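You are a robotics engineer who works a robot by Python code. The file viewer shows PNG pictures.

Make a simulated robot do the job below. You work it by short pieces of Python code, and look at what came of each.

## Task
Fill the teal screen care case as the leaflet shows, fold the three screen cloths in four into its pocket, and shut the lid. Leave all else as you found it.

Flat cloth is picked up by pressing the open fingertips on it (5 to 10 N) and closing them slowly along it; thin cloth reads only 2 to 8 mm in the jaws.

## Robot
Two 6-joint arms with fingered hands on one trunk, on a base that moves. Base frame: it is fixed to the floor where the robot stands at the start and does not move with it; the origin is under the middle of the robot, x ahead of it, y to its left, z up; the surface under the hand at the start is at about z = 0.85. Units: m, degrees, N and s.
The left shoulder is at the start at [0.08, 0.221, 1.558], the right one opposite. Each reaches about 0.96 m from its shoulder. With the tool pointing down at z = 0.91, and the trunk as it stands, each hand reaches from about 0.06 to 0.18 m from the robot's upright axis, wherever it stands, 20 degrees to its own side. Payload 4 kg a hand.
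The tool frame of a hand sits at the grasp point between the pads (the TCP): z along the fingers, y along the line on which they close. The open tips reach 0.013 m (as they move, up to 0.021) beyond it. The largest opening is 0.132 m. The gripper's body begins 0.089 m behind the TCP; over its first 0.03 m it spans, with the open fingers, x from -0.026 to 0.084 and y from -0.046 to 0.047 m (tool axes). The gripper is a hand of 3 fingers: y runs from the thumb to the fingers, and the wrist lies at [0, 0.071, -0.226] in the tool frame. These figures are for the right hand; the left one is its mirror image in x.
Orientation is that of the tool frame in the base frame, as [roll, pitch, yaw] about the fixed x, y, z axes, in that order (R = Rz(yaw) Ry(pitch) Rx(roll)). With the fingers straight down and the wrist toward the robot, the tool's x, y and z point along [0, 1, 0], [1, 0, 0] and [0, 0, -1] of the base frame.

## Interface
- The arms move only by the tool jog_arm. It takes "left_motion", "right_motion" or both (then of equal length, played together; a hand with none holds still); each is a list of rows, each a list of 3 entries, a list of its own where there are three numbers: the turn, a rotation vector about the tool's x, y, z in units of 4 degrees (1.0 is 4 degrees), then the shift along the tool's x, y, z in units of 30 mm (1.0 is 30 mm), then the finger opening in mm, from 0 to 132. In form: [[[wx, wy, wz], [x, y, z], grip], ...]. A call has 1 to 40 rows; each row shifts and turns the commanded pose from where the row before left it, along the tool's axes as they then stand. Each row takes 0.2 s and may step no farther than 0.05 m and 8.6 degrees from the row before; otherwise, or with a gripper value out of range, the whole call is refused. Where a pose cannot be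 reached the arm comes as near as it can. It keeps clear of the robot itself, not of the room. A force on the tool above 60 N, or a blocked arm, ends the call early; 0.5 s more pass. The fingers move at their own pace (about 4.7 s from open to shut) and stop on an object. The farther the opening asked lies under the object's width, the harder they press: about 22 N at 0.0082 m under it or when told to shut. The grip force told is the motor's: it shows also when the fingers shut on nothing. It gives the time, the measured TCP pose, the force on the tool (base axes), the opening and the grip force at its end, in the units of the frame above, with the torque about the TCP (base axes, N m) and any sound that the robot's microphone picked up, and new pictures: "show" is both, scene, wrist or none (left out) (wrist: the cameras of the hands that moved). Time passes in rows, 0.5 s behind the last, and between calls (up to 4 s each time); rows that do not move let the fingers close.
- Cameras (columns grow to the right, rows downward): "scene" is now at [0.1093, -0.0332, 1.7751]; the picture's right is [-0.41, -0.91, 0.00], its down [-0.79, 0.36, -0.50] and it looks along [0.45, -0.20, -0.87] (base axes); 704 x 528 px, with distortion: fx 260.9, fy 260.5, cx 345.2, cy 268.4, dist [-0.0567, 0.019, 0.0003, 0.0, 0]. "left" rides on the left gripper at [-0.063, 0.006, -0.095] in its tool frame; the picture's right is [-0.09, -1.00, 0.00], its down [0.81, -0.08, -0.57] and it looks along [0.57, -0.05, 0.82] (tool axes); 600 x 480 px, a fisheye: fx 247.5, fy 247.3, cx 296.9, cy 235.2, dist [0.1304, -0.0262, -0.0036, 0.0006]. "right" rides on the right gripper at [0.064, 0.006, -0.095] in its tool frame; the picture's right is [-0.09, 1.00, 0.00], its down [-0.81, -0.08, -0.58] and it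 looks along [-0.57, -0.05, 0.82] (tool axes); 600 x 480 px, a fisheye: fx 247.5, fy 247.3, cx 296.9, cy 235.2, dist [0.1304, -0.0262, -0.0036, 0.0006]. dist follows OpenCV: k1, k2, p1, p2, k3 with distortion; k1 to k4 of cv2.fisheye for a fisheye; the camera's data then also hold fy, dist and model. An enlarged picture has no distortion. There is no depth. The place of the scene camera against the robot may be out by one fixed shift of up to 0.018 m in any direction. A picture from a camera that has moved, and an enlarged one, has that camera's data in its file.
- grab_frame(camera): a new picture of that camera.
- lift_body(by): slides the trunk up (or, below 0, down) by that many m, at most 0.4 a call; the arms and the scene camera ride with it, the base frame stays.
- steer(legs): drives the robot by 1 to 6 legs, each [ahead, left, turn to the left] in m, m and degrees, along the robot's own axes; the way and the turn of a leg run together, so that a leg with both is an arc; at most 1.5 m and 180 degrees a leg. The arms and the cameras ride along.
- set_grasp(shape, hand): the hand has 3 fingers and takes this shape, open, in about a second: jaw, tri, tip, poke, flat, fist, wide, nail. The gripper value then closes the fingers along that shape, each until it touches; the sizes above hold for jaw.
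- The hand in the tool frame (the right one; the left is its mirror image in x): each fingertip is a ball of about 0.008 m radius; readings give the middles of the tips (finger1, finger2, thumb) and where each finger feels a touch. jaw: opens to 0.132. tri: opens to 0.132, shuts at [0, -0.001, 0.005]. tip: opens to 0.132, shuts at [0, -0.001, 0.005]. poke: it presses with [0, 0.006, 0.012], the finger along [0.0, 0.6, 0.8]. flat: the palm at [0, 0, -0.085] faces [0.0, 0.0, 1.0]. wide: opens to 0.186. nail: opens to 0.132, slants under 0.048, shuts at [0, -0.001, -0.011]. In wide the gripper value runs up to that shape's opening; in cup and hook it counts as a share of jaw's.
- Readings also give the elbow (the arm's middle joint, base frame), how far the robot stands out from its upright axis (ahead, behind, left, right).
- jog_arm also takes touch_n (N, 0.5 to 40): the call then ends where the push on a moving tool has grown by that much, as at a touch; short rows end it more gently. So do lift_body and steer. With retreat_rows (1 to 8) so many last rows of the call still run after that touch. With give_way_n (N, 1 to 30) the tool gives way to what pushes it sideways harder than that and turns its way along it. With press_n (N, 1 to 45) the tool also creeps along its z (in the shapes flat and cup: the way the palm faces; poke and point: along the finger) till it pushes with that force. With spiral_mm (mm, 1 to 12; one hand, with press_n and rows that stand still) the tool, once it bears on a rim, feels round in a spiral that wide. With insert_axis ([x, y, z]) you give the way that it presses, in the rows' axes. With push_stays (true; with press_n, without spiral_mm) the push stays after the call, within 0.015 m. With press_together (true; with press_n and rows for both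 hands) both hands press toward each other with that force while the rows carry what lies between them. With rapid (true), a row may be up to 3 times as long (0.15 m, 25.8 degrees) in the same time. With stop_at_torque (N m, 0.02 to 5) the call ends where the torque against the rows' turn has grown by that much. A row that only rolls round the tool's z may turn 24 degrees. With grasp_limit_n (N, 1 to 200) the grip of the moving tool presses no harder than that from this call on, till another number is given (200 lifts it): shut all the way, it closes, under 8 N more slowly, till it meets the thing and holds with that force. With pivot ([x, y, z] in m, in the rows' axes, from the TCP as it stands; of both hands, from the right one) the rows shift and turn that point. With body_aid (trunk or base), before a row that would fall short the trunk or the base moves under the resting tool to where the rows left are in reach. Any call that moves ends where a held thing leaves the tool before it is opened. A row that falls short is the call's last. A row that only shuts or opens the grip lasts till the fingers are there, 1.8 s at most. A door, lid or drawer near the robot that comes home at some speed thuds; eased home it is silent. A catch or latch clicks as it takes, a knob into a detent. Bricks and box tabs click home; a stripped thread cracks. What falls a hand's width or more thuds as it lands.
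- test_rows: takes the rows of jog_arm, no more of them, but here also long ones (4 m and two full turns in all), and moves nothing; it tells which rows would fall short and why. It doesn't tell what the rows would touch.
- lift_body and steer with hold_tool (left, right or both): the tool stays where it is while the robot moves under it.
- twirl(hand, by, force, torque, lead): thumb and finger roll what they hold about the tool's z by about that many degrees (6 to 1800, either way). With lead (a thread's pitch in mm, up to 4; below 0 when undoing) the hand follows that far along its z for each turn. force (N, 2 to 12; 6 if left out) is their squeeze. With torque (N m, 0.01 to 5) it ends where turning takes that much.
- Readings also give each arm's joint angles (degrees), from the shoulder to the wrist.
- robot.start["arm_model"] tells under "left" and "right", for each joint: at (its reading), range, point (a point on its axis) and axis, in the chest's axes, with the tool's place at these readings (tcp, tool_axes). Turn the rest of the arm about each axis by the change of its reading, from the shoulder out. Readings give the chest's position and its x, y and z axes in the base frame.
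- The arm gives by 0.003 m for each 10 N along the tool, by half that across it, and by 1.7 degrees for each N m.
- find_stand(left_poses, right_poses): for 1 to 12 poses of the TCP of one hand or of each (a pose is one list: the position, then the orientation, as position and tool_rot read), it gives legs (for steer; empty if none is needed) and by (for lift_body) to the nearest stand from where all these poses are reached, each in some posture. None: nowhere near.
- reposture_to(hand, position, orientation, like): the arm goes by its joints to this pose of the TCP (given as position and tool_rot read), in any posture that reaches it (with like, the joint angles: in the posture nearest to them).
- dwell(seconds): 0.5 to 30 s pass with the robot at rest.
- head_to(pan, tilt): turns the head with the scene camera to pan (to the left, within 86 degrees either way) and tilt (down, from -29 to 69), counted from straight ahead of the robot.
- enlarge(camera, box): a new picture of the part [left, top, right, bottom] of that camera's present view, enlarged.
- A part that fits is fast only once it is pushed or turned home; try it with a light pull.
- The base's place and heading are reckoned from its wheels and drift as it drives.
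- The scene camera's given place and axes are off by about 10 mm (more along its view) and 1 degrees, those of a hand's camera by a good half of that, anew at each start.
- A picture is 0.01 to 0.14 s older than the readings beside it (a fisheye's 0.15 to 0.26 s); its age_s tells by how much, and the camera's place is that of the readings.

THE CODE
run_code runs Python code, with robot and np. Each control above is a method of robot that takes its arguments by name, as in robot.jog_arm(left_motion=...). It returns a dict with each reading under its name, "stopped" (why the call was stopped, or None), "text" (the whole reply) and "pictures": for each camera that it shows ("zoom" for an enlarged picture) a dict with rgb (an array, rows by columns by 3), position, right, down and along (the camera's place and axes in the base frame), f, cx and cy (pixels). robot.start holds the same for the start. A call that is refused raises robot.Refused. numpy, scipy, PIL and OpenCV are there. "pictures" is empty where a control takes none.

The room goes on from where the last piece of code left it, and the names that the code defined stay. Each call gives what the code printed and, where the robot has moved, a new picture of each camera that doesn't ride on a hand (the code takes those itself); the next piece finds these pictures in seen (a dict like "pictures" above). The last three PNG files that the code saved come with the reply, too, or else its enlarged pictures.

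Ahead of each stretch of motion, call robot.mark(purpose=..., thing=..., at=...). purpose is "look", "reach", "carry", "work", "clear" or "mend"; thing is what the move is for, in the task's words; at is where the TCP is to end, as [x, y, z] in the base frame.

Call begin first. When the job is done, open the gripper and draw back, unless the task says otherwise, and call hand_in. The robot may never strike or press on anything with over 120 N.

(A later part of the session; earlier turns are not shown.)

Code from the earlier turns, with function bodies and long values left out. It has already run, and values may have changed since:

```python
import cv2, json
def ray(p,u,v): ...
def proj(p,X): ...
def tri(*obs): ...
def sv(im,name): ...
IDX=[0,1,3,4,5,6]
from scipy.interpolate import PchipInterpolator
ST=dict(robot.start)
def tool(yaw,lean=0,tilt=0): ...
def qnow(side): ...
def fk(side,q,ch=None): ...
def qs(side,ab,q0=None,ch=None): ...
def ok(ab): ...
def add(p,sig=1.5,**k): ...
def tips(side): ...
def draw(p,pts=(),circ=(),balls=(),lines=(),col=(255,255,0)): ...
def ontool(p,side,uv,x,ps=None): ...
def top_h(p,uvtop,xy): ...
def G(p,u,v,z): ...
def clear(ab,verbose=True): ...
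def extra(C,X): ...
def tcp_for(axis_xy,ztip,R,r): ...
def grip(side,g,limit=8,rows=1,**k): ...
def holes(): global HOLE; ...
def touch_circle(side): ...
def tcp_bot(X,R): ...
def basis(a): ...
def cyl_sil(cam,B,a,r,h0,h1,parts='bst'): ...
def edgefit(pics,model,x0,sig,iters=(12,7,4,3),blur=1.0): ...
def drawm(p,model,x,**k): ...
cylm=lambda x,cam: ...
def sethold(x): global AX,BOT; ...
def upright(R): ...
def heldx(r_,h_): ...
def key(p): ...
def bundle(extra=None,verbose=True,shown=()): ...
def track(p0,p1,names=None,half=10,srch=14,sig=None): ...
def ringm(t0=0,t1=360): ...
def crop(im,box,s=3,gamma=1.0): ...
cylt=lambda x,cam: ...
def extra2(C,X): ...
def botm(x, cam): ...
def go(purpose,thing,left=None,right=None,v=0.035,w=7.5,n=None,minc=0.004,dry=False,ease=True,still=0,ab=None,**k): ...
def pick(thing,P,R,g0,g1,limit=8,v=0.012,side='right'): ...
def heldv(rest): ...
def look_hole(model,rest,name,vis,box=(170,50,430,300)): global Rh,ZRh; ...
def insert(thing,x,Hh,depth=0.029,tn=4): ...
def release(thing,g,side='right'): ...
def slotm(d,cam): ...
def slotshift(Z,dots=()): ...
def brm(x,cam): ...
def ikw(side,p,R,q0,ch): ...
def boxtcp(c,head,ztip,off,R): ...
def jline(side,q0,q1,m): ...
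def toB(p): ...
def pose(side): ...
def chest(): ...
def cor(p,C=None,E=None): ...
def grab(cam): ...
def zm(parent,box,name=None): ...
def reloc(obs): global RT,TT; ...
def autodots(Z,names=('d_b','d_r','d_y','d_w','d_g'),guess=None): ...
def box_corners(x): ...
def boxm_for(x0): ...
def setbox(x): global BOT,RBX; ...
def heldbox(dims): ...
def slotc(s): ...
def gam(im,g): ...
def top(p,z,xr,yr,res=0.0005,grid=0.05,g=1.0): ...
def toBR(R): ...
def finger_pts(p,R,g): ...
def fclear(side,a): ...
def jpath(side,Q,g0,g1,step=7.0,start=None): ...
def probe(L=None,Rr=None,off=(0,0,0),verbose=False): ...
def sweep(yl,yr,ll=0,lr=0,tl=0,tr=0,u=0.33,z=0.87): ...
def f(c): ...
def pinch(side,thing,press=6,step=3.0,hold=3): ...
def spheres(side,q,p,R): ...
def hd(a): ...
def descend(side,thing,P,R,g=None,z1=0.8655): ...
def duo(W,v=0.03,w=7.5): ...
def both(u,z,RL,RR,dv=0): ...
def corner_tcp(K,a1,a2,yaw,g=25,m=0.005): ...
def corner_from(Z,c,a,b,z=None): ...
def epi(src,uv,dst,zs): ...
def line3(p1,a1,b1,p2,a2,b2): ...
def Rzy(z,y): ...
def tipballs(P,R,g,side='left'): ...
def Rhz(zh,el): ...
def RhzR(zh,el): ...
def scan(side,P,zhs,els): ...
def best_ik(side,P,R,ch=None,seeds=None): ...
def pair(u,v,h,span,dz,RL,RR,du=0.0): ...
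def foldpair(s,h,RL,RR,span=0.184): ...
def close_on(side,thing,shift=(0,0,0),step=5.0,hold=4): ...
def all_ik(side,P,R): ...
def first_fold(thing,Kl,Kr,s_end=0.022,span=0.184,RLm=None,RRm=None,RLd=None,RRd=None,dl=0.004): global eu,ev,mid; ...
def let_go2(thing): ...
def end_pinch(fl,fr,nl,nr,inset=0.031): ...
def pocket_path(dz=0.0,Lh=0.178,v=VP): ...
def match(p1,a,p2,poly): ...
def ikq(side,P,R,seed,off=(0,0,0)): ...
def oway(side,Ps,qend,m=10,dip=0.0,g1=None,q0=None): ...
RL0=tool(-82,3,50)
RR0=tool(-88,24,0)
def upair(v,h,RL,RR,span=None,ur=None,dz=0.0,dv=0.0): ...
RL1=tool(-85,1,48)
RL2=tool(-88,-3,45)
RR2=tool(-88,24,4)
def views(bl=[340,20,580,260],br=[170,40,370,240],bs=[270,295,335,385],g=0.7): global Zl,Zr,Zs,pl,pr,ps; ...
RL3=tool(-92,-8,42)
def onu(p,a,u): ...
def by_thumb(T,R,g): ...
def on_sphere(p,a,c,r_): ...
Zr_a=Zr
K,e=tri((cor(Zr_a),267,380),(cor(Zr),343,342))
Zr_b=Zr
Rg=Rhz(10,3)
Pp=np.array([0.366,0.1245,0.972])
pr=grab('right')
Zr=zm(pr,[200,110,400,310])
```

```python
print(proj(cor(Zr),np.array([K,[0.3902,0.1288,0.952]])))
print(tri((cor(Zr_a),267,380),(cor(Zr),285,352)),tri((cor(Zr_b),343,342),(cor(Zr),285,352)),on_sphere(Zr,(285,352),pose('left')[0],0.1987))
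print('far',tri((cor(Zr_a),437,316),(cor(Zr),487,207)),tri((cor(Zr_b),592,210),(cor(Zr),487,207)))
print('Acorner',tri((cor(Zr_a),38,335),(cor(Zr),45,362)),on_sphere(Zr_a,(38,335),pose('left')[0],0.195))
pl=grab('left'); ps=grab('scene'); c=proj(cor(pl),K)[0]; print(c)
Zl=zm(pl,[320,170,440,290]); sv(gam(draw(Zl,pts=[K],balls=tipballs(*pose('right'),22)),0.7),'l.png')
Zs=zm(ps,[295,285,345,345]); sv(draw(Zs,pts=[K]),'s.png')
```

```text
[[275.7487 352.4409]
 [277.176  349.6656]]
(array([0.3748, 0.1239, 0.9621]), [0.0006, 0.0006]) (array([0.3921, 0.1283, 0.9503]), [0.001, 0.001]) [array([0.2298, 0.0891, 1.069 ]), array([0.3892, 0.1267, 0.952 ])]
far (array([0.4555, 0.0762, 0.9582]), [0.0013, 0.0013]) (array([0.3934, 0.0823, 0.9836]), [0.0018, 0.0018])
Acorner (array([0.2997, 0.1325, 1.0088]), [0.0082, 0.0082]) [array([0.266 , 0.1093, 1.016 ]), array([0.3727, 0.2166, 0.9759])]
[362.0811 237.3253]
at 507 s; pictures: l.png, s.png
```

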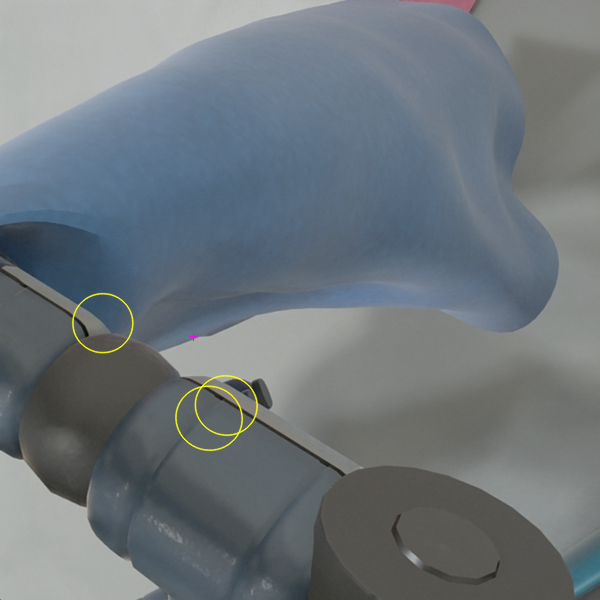

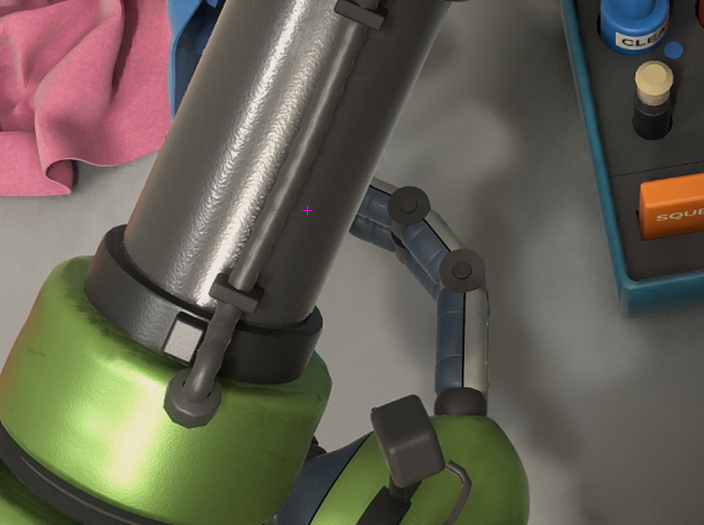

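```python
Rg=Rhz(10,2); Pg=np.array([0.397,0.1215,0.9695])
r=go('reach','blue cloth',right=[(Pg,Rg,22)],v=0.007,w=3,still=3)
pr=grab('right'); Zr=zm(pr,[200,130,400,330]); sv(gam(Zr['rgb'],0.7),'r.png')
pl=grab('left'); Zl=zm(pl,[320,170,440,290]); sv(gam(Zl['rgb'],0.7),'l.png')
```

```text
right end q [-35. -13.  73. 151. -32. -64.] min margin 4 ikerr 0.0000
{}
t 509.2 stopped: None chest z 1.5576 []
  right [0.3976 0.1215 0.9699] err [ 0.6 -0.   0.4] [-0.5 -0.3 -0.1] F [ 1.9 -0.1  1.2] w 0.0211 gf 0.2
at 509 s; pictures: scene, r.png, l.png
```

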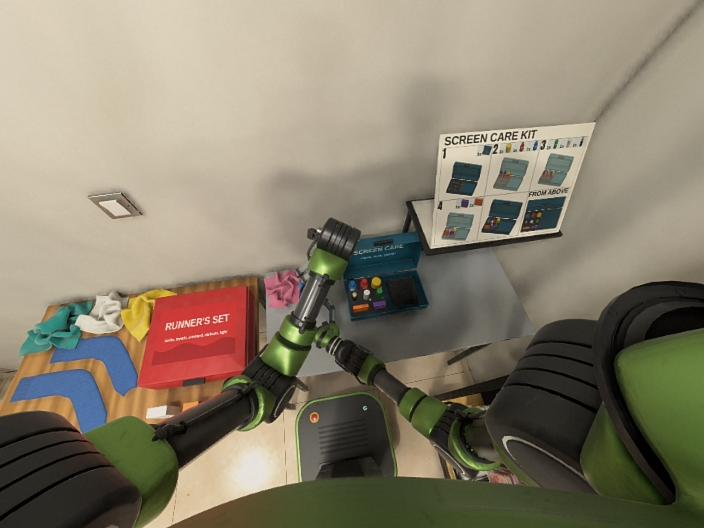

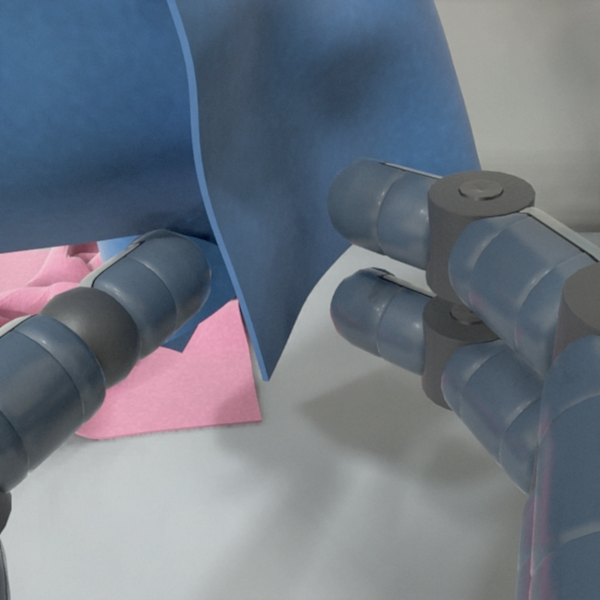

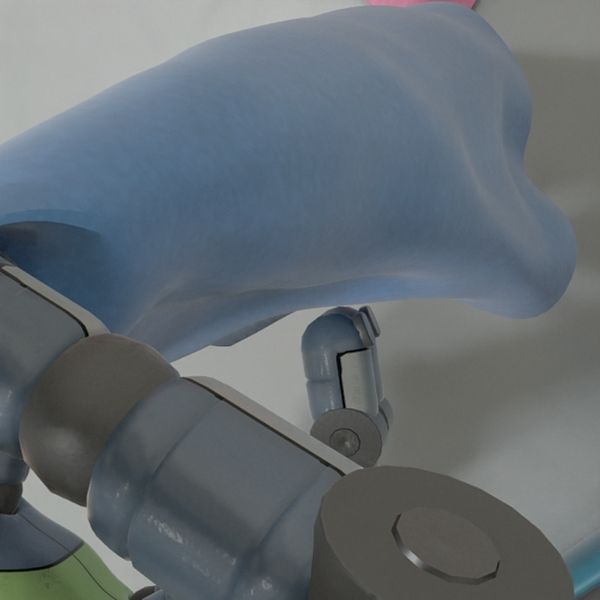

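```python
K,e=tri((cor(Zl),224,347),(cor(Zr),267,380)); p,R=pose('right'); print(K,e,'tool',R.T@(K-p))
for a in [(250,336),(275,322),(292,312)]:
    X,e=match(Zl,a,Zr,[(267,380),(285,342),(305,300),(325,270),(350,245)]); print(X,e,(R.T@(X-p)).round(4))
```

```text
[0.3826 0.1191 0.9576] [0.0003, 0.0003] tool [-0.0127 -0.0004 -0.0148]
[0.3908 0.1164 0.9619] [0.0, 0.0] [-0.0083  0.0038 -0.0074]
[0.3983 0.1149 0.9629] [0.0, 0.0] [-0.007   0.0065 -0.0003]
[0.4031 0.1141 0.9624] [0.0, 0.0] [-0.0074  0.0081  0.0043]
at 509 s; pictures: none, as the robot has not moved
```

```python
r=close_on('right','blue cloth',shift=(0.006,0.003,-0.002))
pr=grab('right'); Zr=zm(pr,[200,130,400,330]); sv(gam(Zr['rgb'],0.7),'r.png')
pl=grab('left'); Zl=zm(pl,[320,170,440,290]); sv(gam(Zl['rgb'],0.7),'l.png')
```

```text
closed None 0.0069 22.1
at 512 s; pictures: scene, r.png, l.png
```

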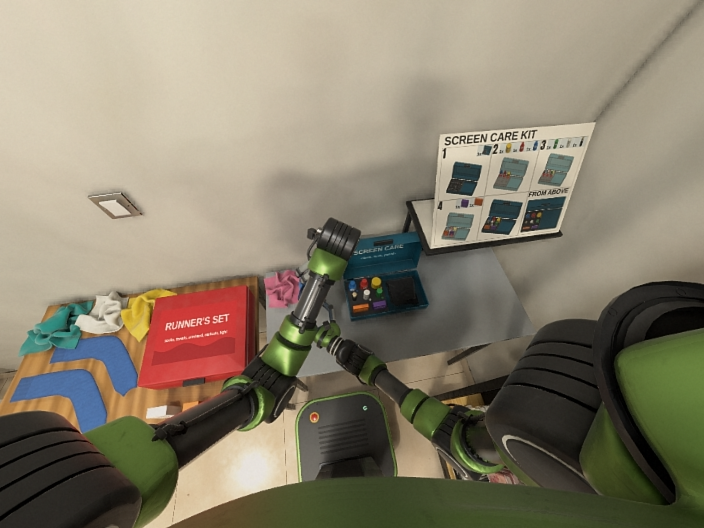

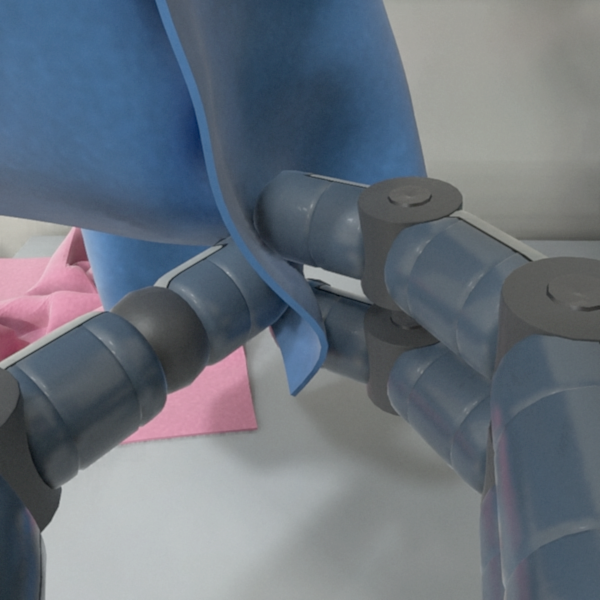

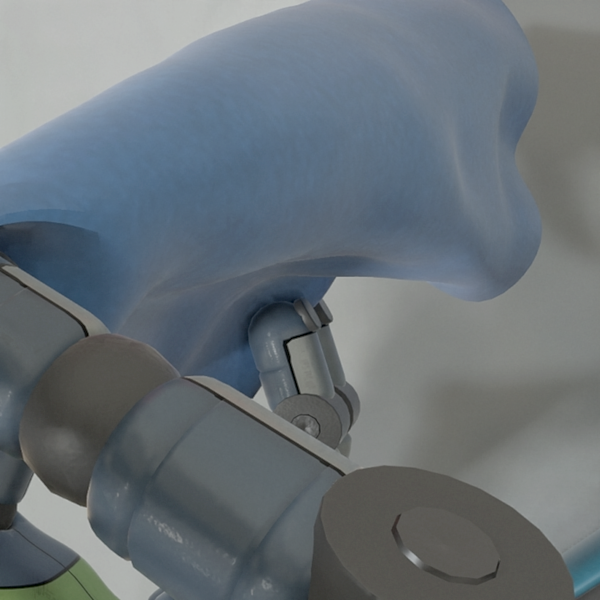

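```python
SP=0.176; UR=0.170; V0=0.21; H0=1.078
qr,e=ikq('right',[UR,V0,H0],RR0,[-70,-19,127,-3,-64,152]); ql,e2=ikq('left',[UR+SP,V0,H0],RL0,[-2,-3,113,8,-109,-83]); print(qr[IDX].round(),ql[IDX].round(),e,e2)
def spread(qlE,qrE,PL,PR,m=12,aL=1.0,aR=1.0,dmax=0.172,dipR=0,dipL=0,RLe=None,RRe=None):
    q0l,q0r=np.array(qnow('left'),float),np.array(qnow('right'),float); W=[]
    def cv(Ps):
        Ps=np.array(Ps,float); return PchipInterpolator(np.linspace(0,1,len(Ps)),Ps)
    fl,fr=cv(PL),cv(PR)
    for i in range(1,m+1):
        t=i/m; a=q0l+(qlE-q0l)*t**aL; b=q0r+(qrE-q0r)*t**aR; b[IDX[4]]+=dipR*np.sin(np.pi*t); a[IDX[4]]+=dipL*np.sin(np.pi*t)
        W.append(((fl(t),fk('left',a)[1]),(fr(t),fk('right',b)[1])))
    W[-1]=((np.array(PL[-1],float),RLe),(np.array(PR[-1],float),RRe)); return W
W=spread(ql,qr,[pose('left')[0],[0.40,0.15,1.14],[0.385,0.175,1.115],[UR+SP,V0,H0]],[pose('right')[0],[0.335,0.125,0.99],[0.25,0.16,1.03],[UR,V0,H0]],aL=0.9,aR=1.1,dipR=-12,RLe=RL0,RRe=RR0)
ab=duo(W,v=0.02,w=7.8)
print(np.round(np.array(qs('right',ab['right'])[0])[::3][:,IDX]).astype(int))
go('carry','blue cloth',ab=ab,dry=True)
```

```text
[-73. -15. 128.  -5. -68. 152.] [   2.   -8.  120.   10. -108.  -81.] 2.22979487128662e-09 5.805980294094934e-13
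rows 27 span [0.175 0.174 0.172 0.169 0.166 0.164 0.161 0.159 0.159 0.161 0.164 0.168 0.173 0.176]
[[ -33  -14   74  145  -34  -59]
 [ -22  -14   72  124  -53  -39]
 [ -10  -12   72  105  -76  -20]
 [  -3  -10   76   91  -94   -3]
 [  -5  -10   88   79 -102   17]
 [ -14  -12  104   68 -101   40]
 [ -30  -15  118   53  -92   67]
 [ -49  -16  126   32  -80  100]
 [ -67  -16  128    5  -69  138]]
left end q [   2.   -8.  120.   10. -108.  -81.] min margin 2 ikerr 0.0000
right end q [-73. -15. 128.  -5. -68. 152.] min margin 12 ikerr 0.0000
{'arms': (-0.018, 'cam', 'cam', 21)}
NOT RUN -0.018 27
at 512 s; pictures: scene
```

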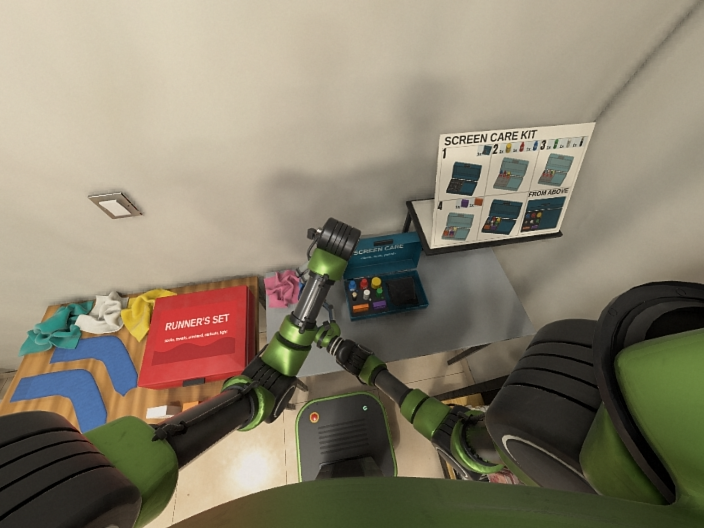

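```python
q0l=np.array(qnow('left'),float)
def Lq(t): return fk('left',q0l+(ql-q0l)*t)[1]
W=[(([0.405,0.14,1.145],Lq(0.2)),([0.38,0.115,0.977],Rhz(15,4))),
   (([0.403,0.145,1.14],Lq(0.4)),([0.355,0.11,0.982],Rhz(22,9))),
   (([0.40,0.155,1.135],Lq(0.6)),([0.32,0.11,0.992],Rhz(28,17))),
   (([0.392,0.17,1.125],Lq(0.8)),([0.283,0.125,1.006],Rhz(32,28))),
   (([0.378,0.185,1.11],Lq(0.95)),([0.24,0.15,1.03],Rhz(30,42))),
   (([0.36,0.2,1.092],RL0),([0.197,0.182,1.057],Rhz(18,56))),
   (([UR+SP,V0,H0],RL0),([UR,V0,H0],RR0))]
ab=duo(W,v=0.02,w=7.8)
print(np.round(np.array(qs('right',ab['right'])[0])[::3][:,IDX]).astype(int))
go('carry','blue cloth',ab=ab,dry=True)
```

```text
rows 31 span [0.175 0.173 0.172 0.171 0.17  0.169 0.169 0.169 0.17  0.169 0.167 0.165 0.163 0.166 0.172 0.176]
[[-34 -14  75 148 -31 -62]
 [-32 -16  77 138 -33 -52]
 [-29 -18  81 126 -35 -41]
 [-25 -21  86 113 -39 -28]
 [-23 -24  92 100 -42 -15]
 [-22 -27  98  90 -46  -2]
 [-24 -30 105  78 -47  13]
 [-32 -31 113  64 -45  35]
 [-46 -31 123  39 -45  73]
 [-65 -24 129   8 -55 126]
 [-73 -15 128  -5 -68 152]]
left end q [   2.   -8.  120.   10. -108.  -81.] min margin 0 ikerr 0.0000
right end q [-73. -15. 128.  -5. -68. 152.] min margin 16 ikerr 0.0000
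{'arms': (0.023, 'fore0', 'body', 31)}
NOT RUN 0.023 31
at 512 s; pictures: scene
```

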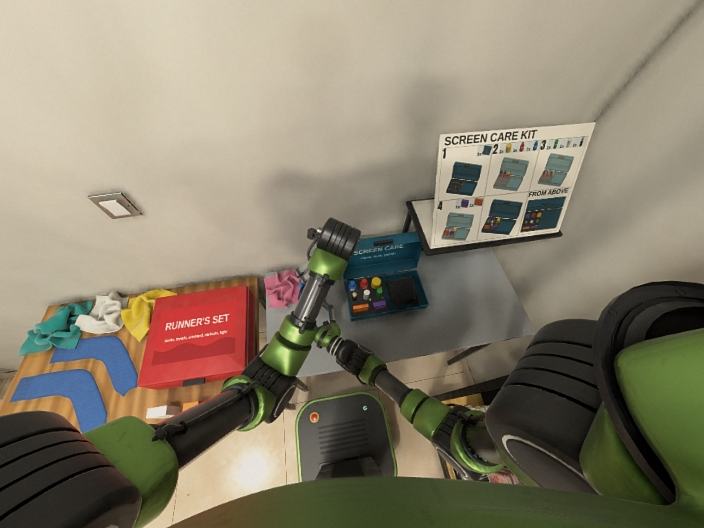

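```python
r=go('carry','blue cloth',ab=ab,still=4)
views(bl=[300,0,560,260],br=[180,0,400,220],bs=[262,290,322,380])
```

```text
left end q [   2.   -8.  120.   10. -108.  -81.] min margin 0 ikerr 0.0000
right end q [-73. -15. 128.  -5. -68. 152.] min margin 16 ikerr 0.0000
{'arms': (0.023, 'fore0', 'body', 31)}
t 519.6 stopped: None chest z 1.5576 []
  left [0.3459 0.2096 1.0782] err [-0.1 -0.4  0.2] [0.  0.  0.5] F [-1.4  1.3  0.8] w 0.0036 gf 21.9
  right [0.1701 0.2094 1.0782] err [ 0.1 -0.6  0.2] [0.2 0.1 0.1] F [ 1.1 -0.8  0. ] w 0.0063 gf 22.2
at 520 s; pictures: scene, l.png, r.png, s.png
```

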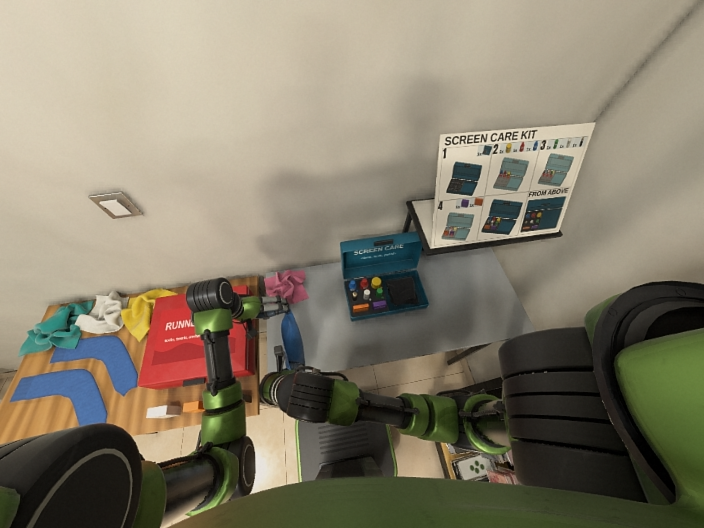

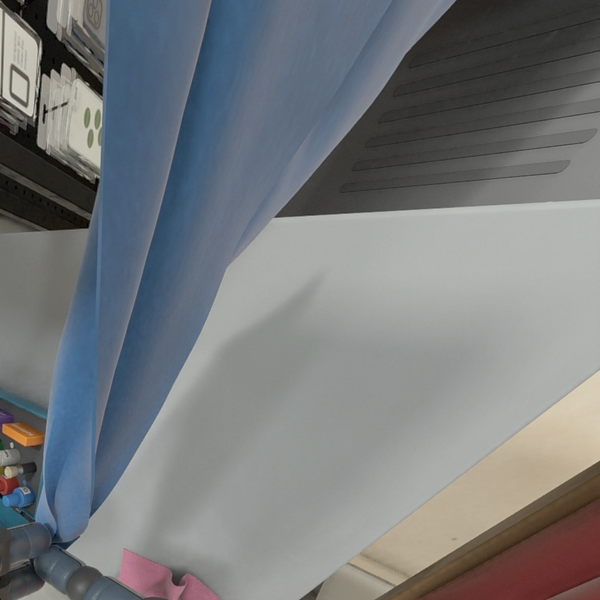

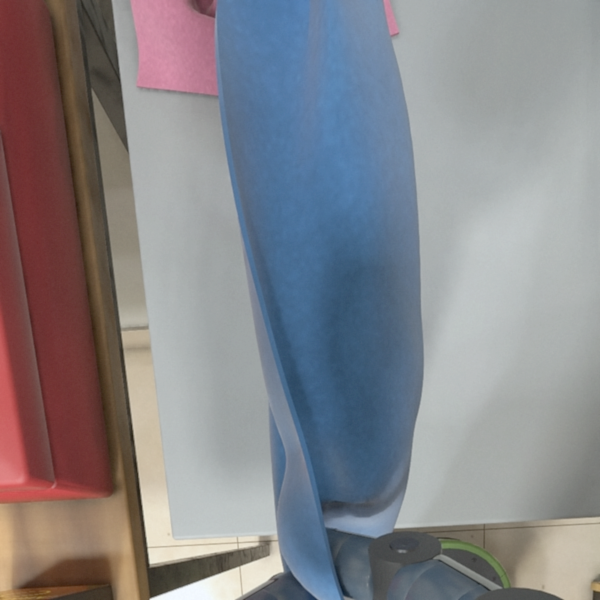

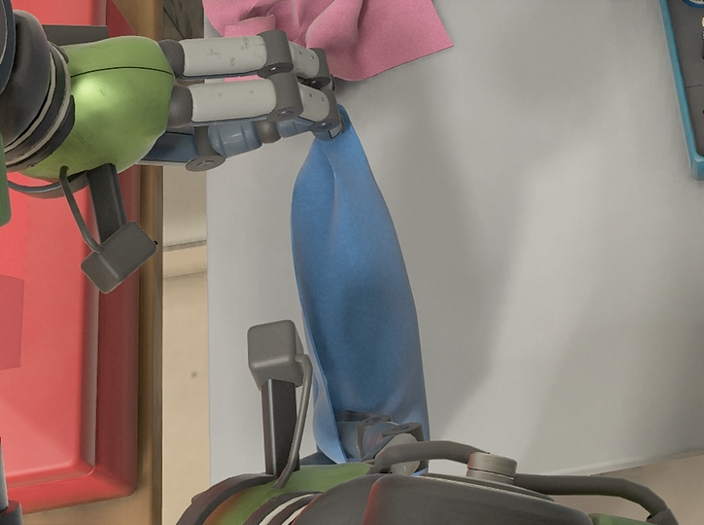

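```python
sv(gam(pl['rgb'],0.7),'l.png'); Zr=zm(pr,[210,130,390,310]); sv(gam(Zr['rgb'],0.6),'r.png'); Zs=zm(ps,[268,335,312,385]); sv(gam(Zs['rgb'],0.7),'s.png')
```

```text
at 520 s; pictures: l.png, r.png, s.png
```

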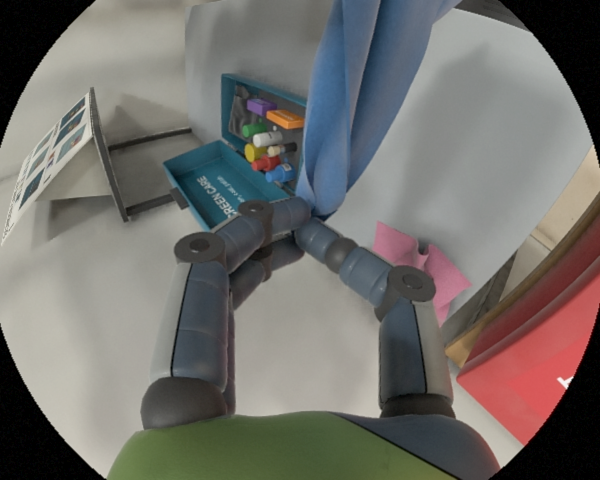

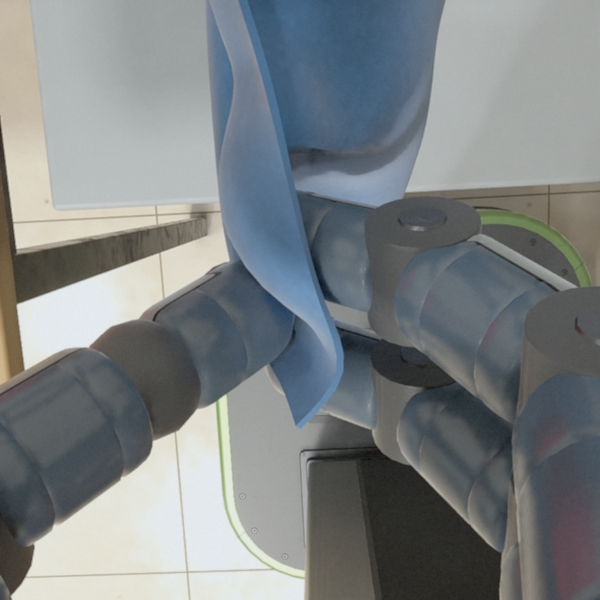

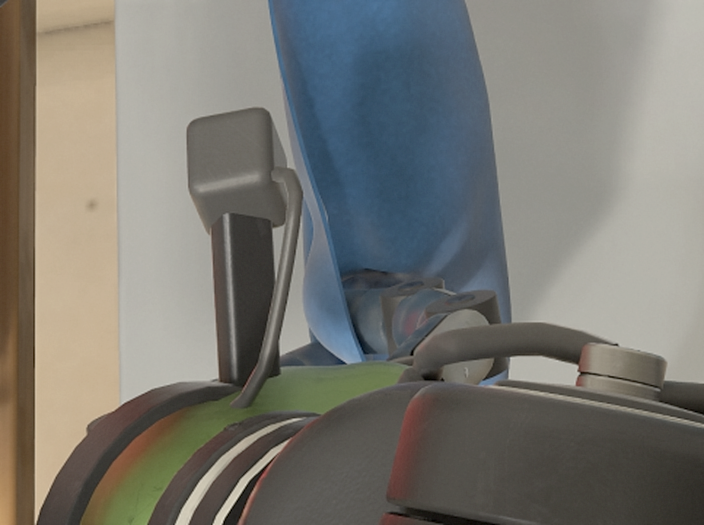

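```python
print(on_sphere(Zl,(228,265),pose('left')[0],0.19))
for a in [(150,430),(228,265),(275,215),(375,100),(405,52),(455,0)]:
    o,d=ray(cor(Zl),*a); print(a,[(o+d*(v_-o[1])/d[1]).round(3) for v_ in (0.20,0.215,0.23)])
Zl2=zm(pl,[380,0,480,100]); sv(gam(Zl2['rgb'],0.7),'l.png')
print(ST['right_fingertips'],ST.get('right_touch'))
```

```text
[array([0.273 , 0.3079, 1.2236]), array([0.2259, 0.1681, 0.9369])]
(150, 430) [array([0.294, 0.2  , 1.008]), array([0.287, 0.215, 1.038]), array([0.28 , 0.23 , 1.067])]
(228, 265) [array([0.237, 0.2  , 1.002]), array([0.242, 0.215, 1.033]), array([0.247, 0.23 , 1.064])]
(275, 215) [array([0.221, 0.2  , 0.983]), array([0.229, 0.215, 1.018]), array([0.238, 0.23 , 1.053])]
(375, 100) [array([0.187, 0.2  , 0.948]), array([0.203, 0.215, 0.99 ]), array([0.218, 0.23 , 1.032])]
(405, 52) [array([0.177, 0.2  , 0.944]), array([0.195, 0.215, 0.987]), array([0.212, 0.23 , 1.03 ])]
(455, 0) [array([0.162, 0.2  , 0.925]), array([0.183, 0.215, 0.972]), array([0.204, 0.23 , 1.019])]
[[0.0124, 0.0062, 0.0025], [-0.0117, 0.0059, 0.0025], [-0.0003, -0.0043, 0.0]] [None, None, [0.0079, -0.0414, -0.0183]]
at 520 s; pictures: l.png
```

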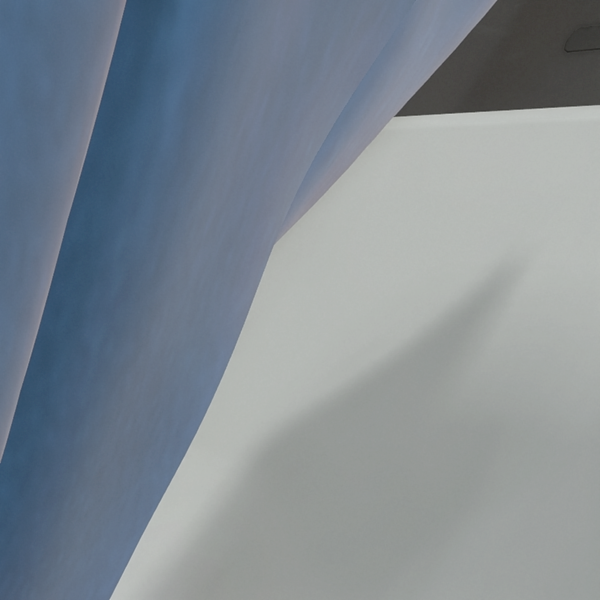

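```python
Zr2=zm(pr,[255,170,325,240]); sv(gam(Zr2['rgb'],0.55),'r.png')
Zr3=zm(pr,[250,190,330,270]); sv(gam(Zr3['rgb'],0.55),'l.png')
```

```text
at 520 s; pictures: r.png, l.png
```

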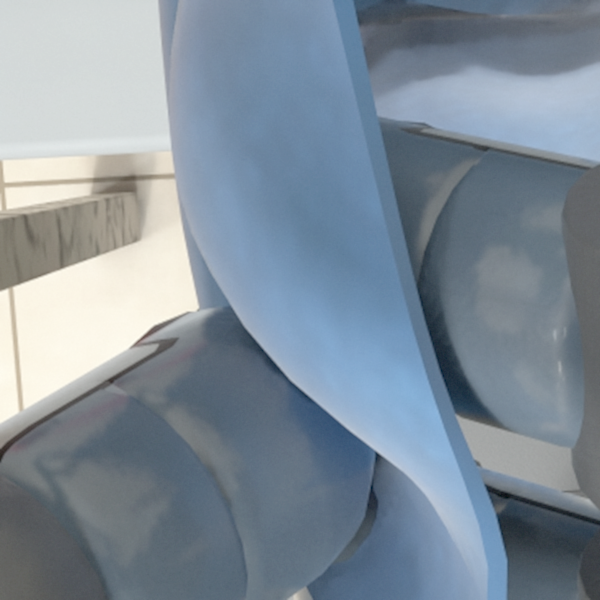

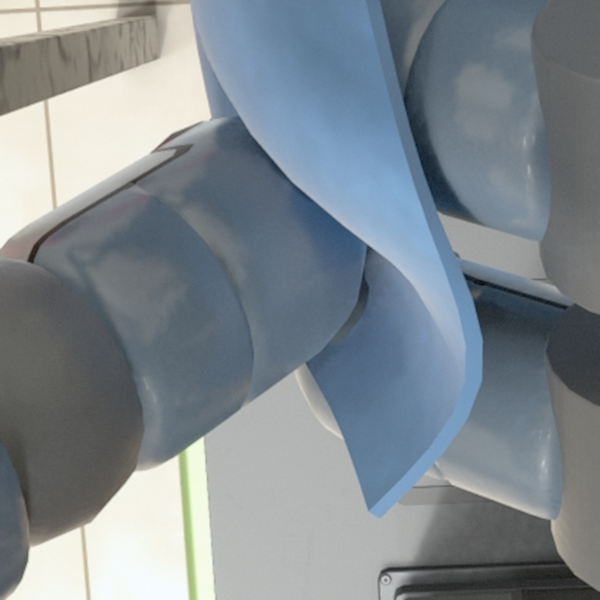

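```python
RLd_=tool(-95,-12,37); RRd_=tool(-86,20,20)
W=[upair(0.165,1.06,RL1,RR0,span=0.174,ur=0.205),upair(0.15,1.01,RL2,RR2,span=0.172,ur=0.22),upair(0.185,0.935,RL3,tool(-87,22,12),span=0.168,ur=0.225),upair(0.225,0.879,RLd_,RRd_,span=0.166,ur=0.225)]
ab=duo(W,v=0.016)
r=go('mend','blue cloth',ab=ab,still=2,minc=0.002)
views(bl=[280,0,580,290],br=[150,20,450,280],bs=[265,285,335,375])
```

```text
rows 18 span [0.176 0.175 0.175 0.174 0.174 0.173 0.173 0.172 0.17  0.169 0.169 0.168 0.168 0.168 0.167 0.167 0.166 0.166]
left end q [ -3.  12.  67.  -3. -91. -92.] min margin 7 ikerr 0.0000
right end q [-68.   1.  82.  -9. -56. 153.] min margin 17 ikerr 0.0000
{('left', 'table'): (0.02, 'thumbIP', 18), ('left', 'redbox'): (0.016, 'body', 18), ('right', 'table'): (0.038, 'thumbIP', 18), 'arms': (0.016, 'fore0', 'wrist', 18)}
t 523.6 stopped: None chest z 1.5576 []
  left [0.3917 0.2256 0.8794] err [0.7 0.6 0.4] [ 0.1 -0.4 -0.2] F [-0.7 -0.7 -0.1] w 0.0036 gf 21.9
  right [0.2253 0.2246 0.8789] err [ 0.3 -0.4 -0.1] [-0.2 -0.3 -0.2] F [ 0.  -0.9  0.7] w 0.0063 gf 21.9
at 524 s; pictures: scene, l.png, r.png, s.png
```

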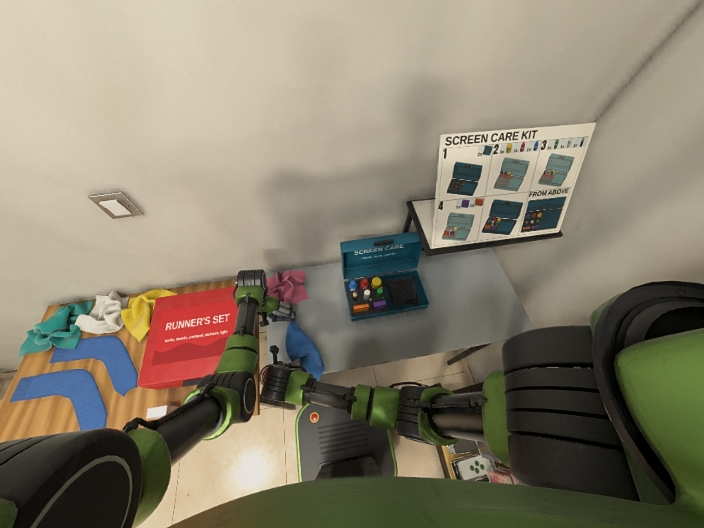

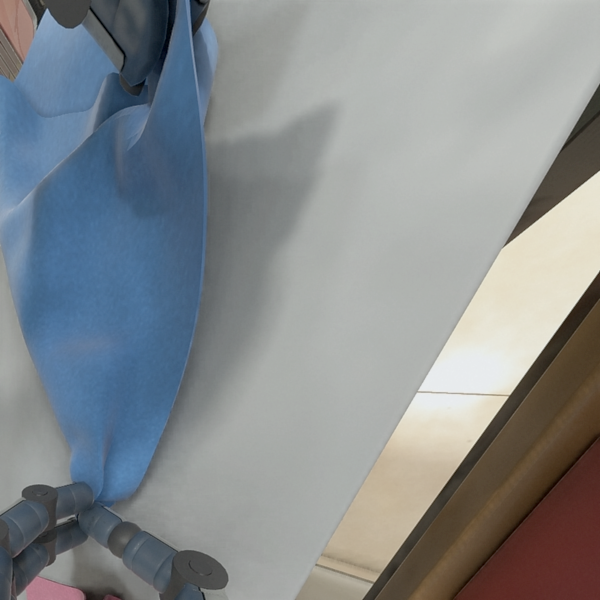

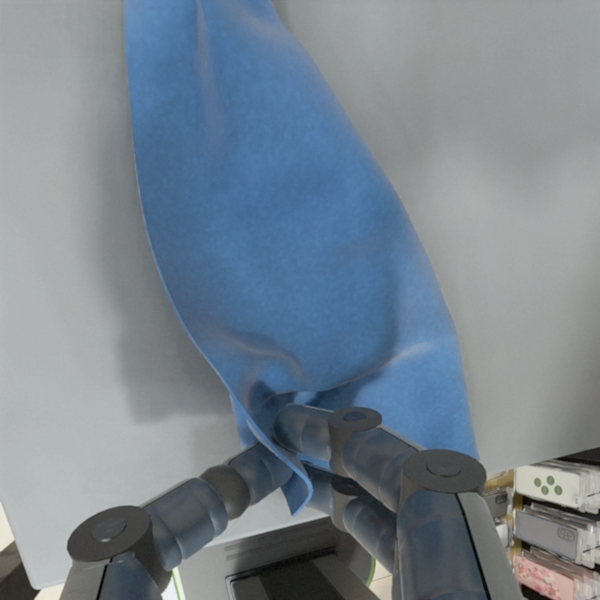

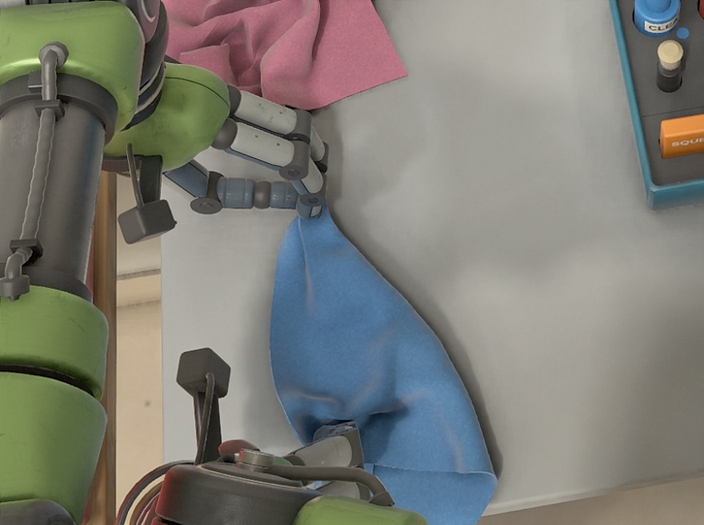

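```python
Zl2=zm(pl,[300,0,420,110]); sv(gam(Zl2['rgb'],0.6),'l.png')
Zr2=zm(pr,[240,160,340,260]); sv(gam(Zr2['rgb'],0.55),'r.png')
Zs2=zm(ps,[285,340,340,395]); sv(gam(Zs2['rgb'],0.7),'s.png')
```

```text
at 524 s; pictures: l.png, r.png, s.png
```

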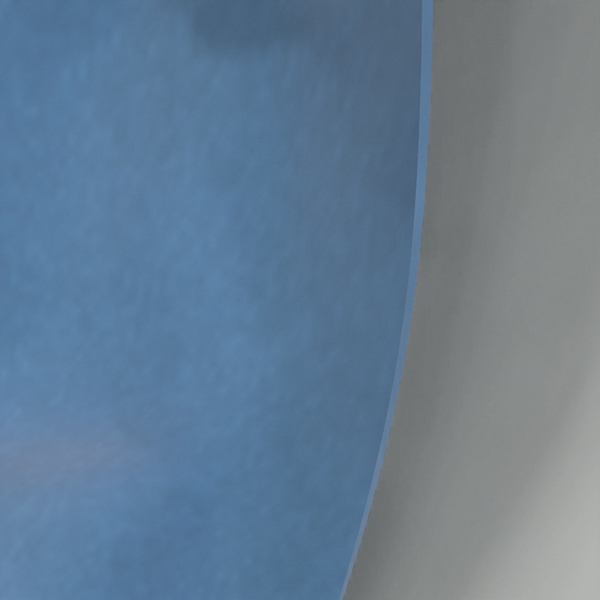

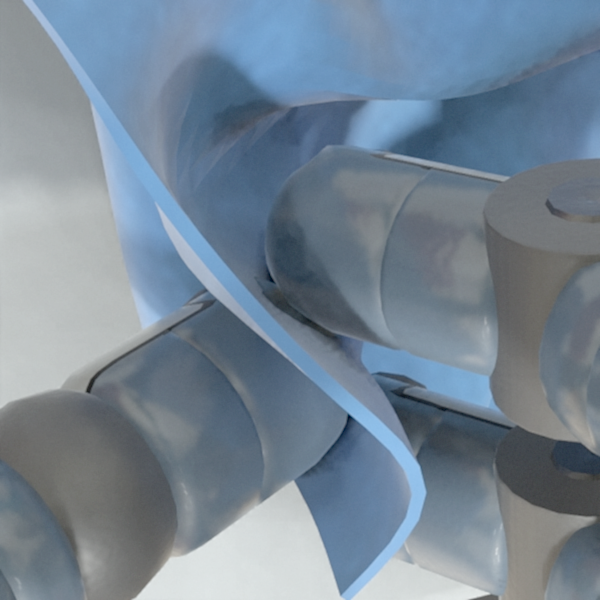

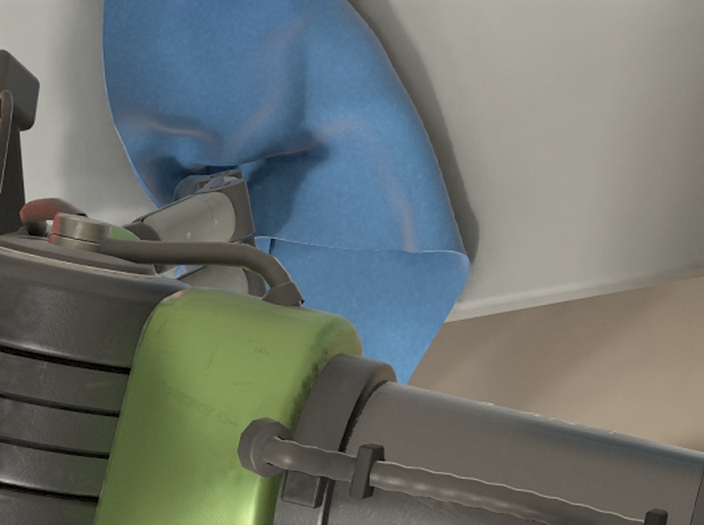

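```python
print(proj(cor(pl),pose('right')[0]))
for i,b in enumerate([[250,0,450,14],[280,0,420,40]]):
    try:
        Z=zm(pl,b); sv(gam(Z['rgb'],0.6),'l%d.png'%i); print(Z['f'],proj(cor(Z),pose('right')[0]))
    except Exception as e: print(e)
Zr2=zm(pr,[230,130,470,330]); sv(gam(Zr2['rgb'],0.7),'r.png')
```

```text
[[352.8857 -87.3423]]
524.4 [[ 343.7313 -295.4557]]
775.6 [[ 387.3028 -681.9829]]
at 524 s; pictures: l0.png, l1.png, r.png
```

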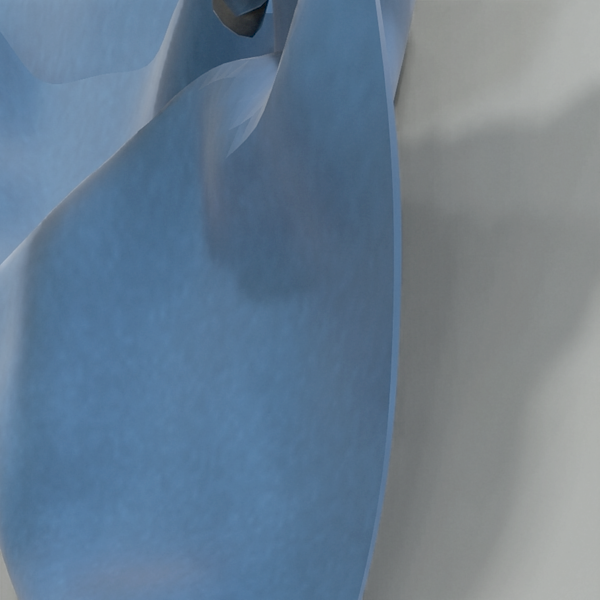

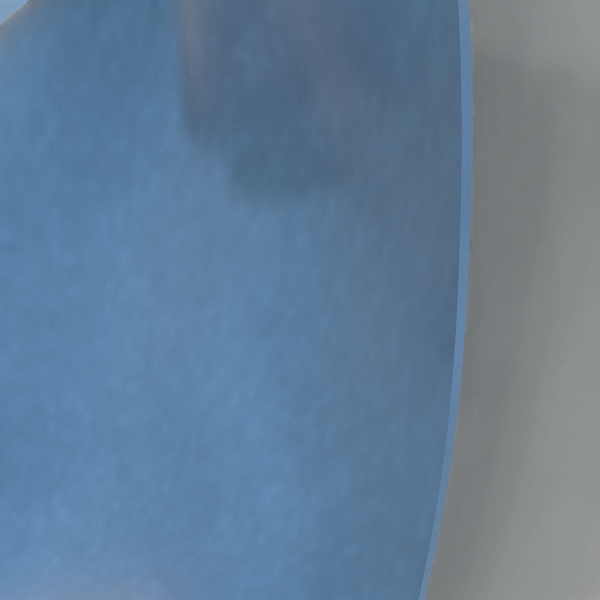

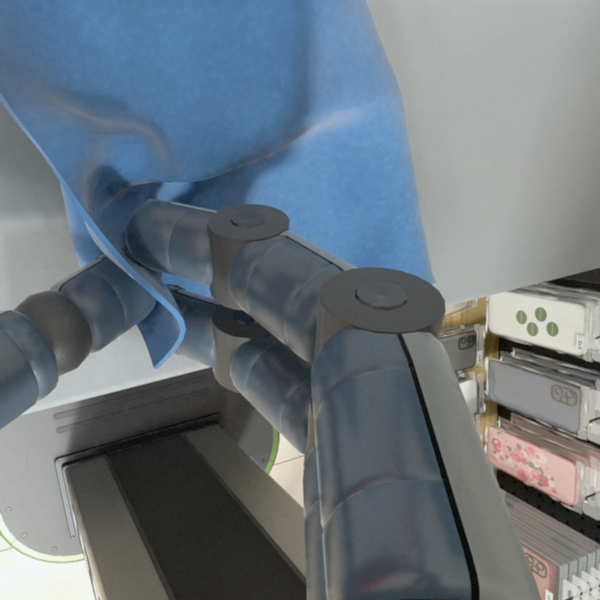

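```python
Z=zm(pl,[210,0,500,14]); im=Z['rgb']; print(Z['f'],proj(cor(Z),pose('right')[0]))
sv(gam(im,0.6),'l0.png')
sv(gam(cv2.resize(im[0:260,230:490],None,fx=2.6,fy=2.6,interpolation=cv2.INTER_CUBIC),0.5),'l1.png')
```

```text
230.1 [[201.555  -54.8696]]
at 524 s; pictures: l0.png, l1.png
```

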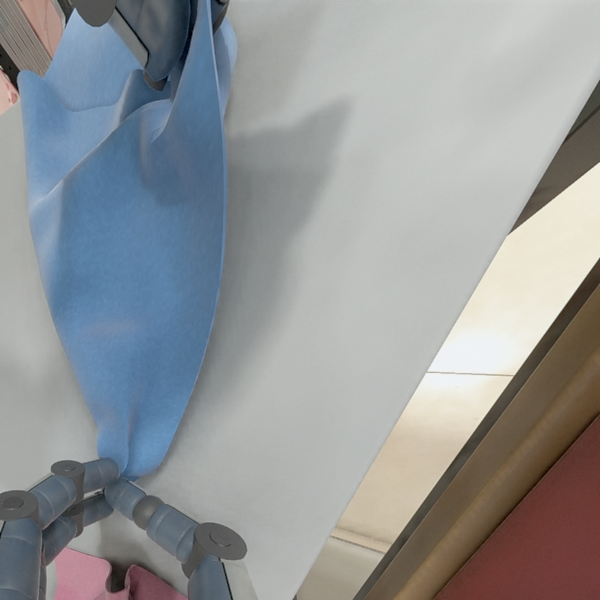

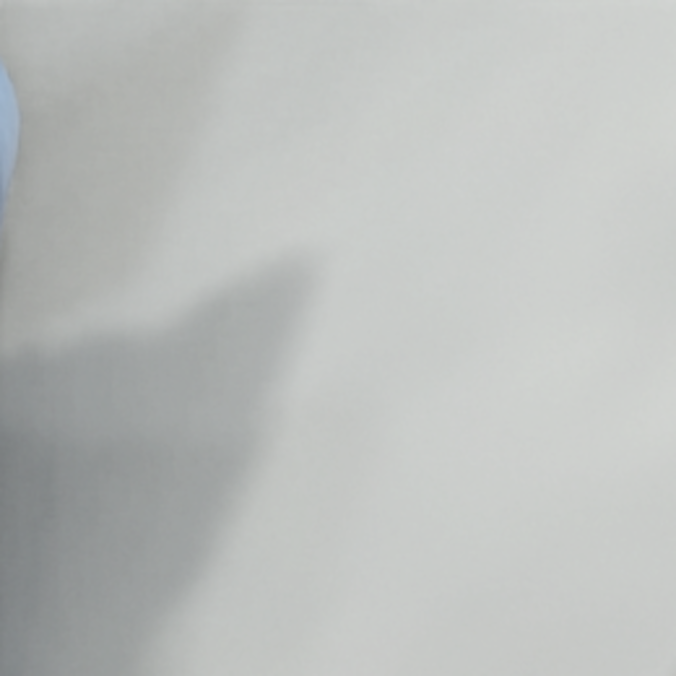

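```python
W=[upair(0.195,0.915,RL3,tool(-87,22,12),span=0.168,ur=0.222),upair(0.14,0.955,tool(-96,-14,42),RR2,span=0.168,ur=0.215)]
ab=duo(W,v=0.014)
r=go('mend','blue cloth',ab=ab,still=3,minc=0.002)
views(bl=[250,0,540,14],br=[150,20,450,280],bs=[275,285,345,385],g=0.6)
```

```text
rows 10 span [0.167 0.167 0.168 0.168 0.168 0.168 0.168 0.168 0.168 0.168]
left end q [ -12.   11.   79.    3. -104.  -84.] min margin 11 ikerr 0.0000
right end q [-58. -23. 114.   4. -49. 137.] min margin 19 ikerr 0.0000
{('left', 'table'): (0.025, 'thumbIP', 1), ('left', 'redbox'): (0.021, 'body', 1), ('right', 'table'): (0.045, 'thumbIP', 1), 'arms': (0.019, 'elbow', 'wrist', 1)}
t 526.3 stopped: None chest z 1.5576 []
  left [0.3829 0.1391 0.9552] err [-0.1 -0.9  0.2] [ 0.   0.4 -0.3] F [-0.4  0.9  0. ] w 0.0036 gf 22.0
  right [0.2157 0.1391 0.9546] err [ 0.7 -0.9 -0.4] [0.1 0.4 0. ] F [0.5 0.5 0.4] w 0.0063 gf 22.0
at 526 s; pictures: scene, l.png, r.png, s.png
```

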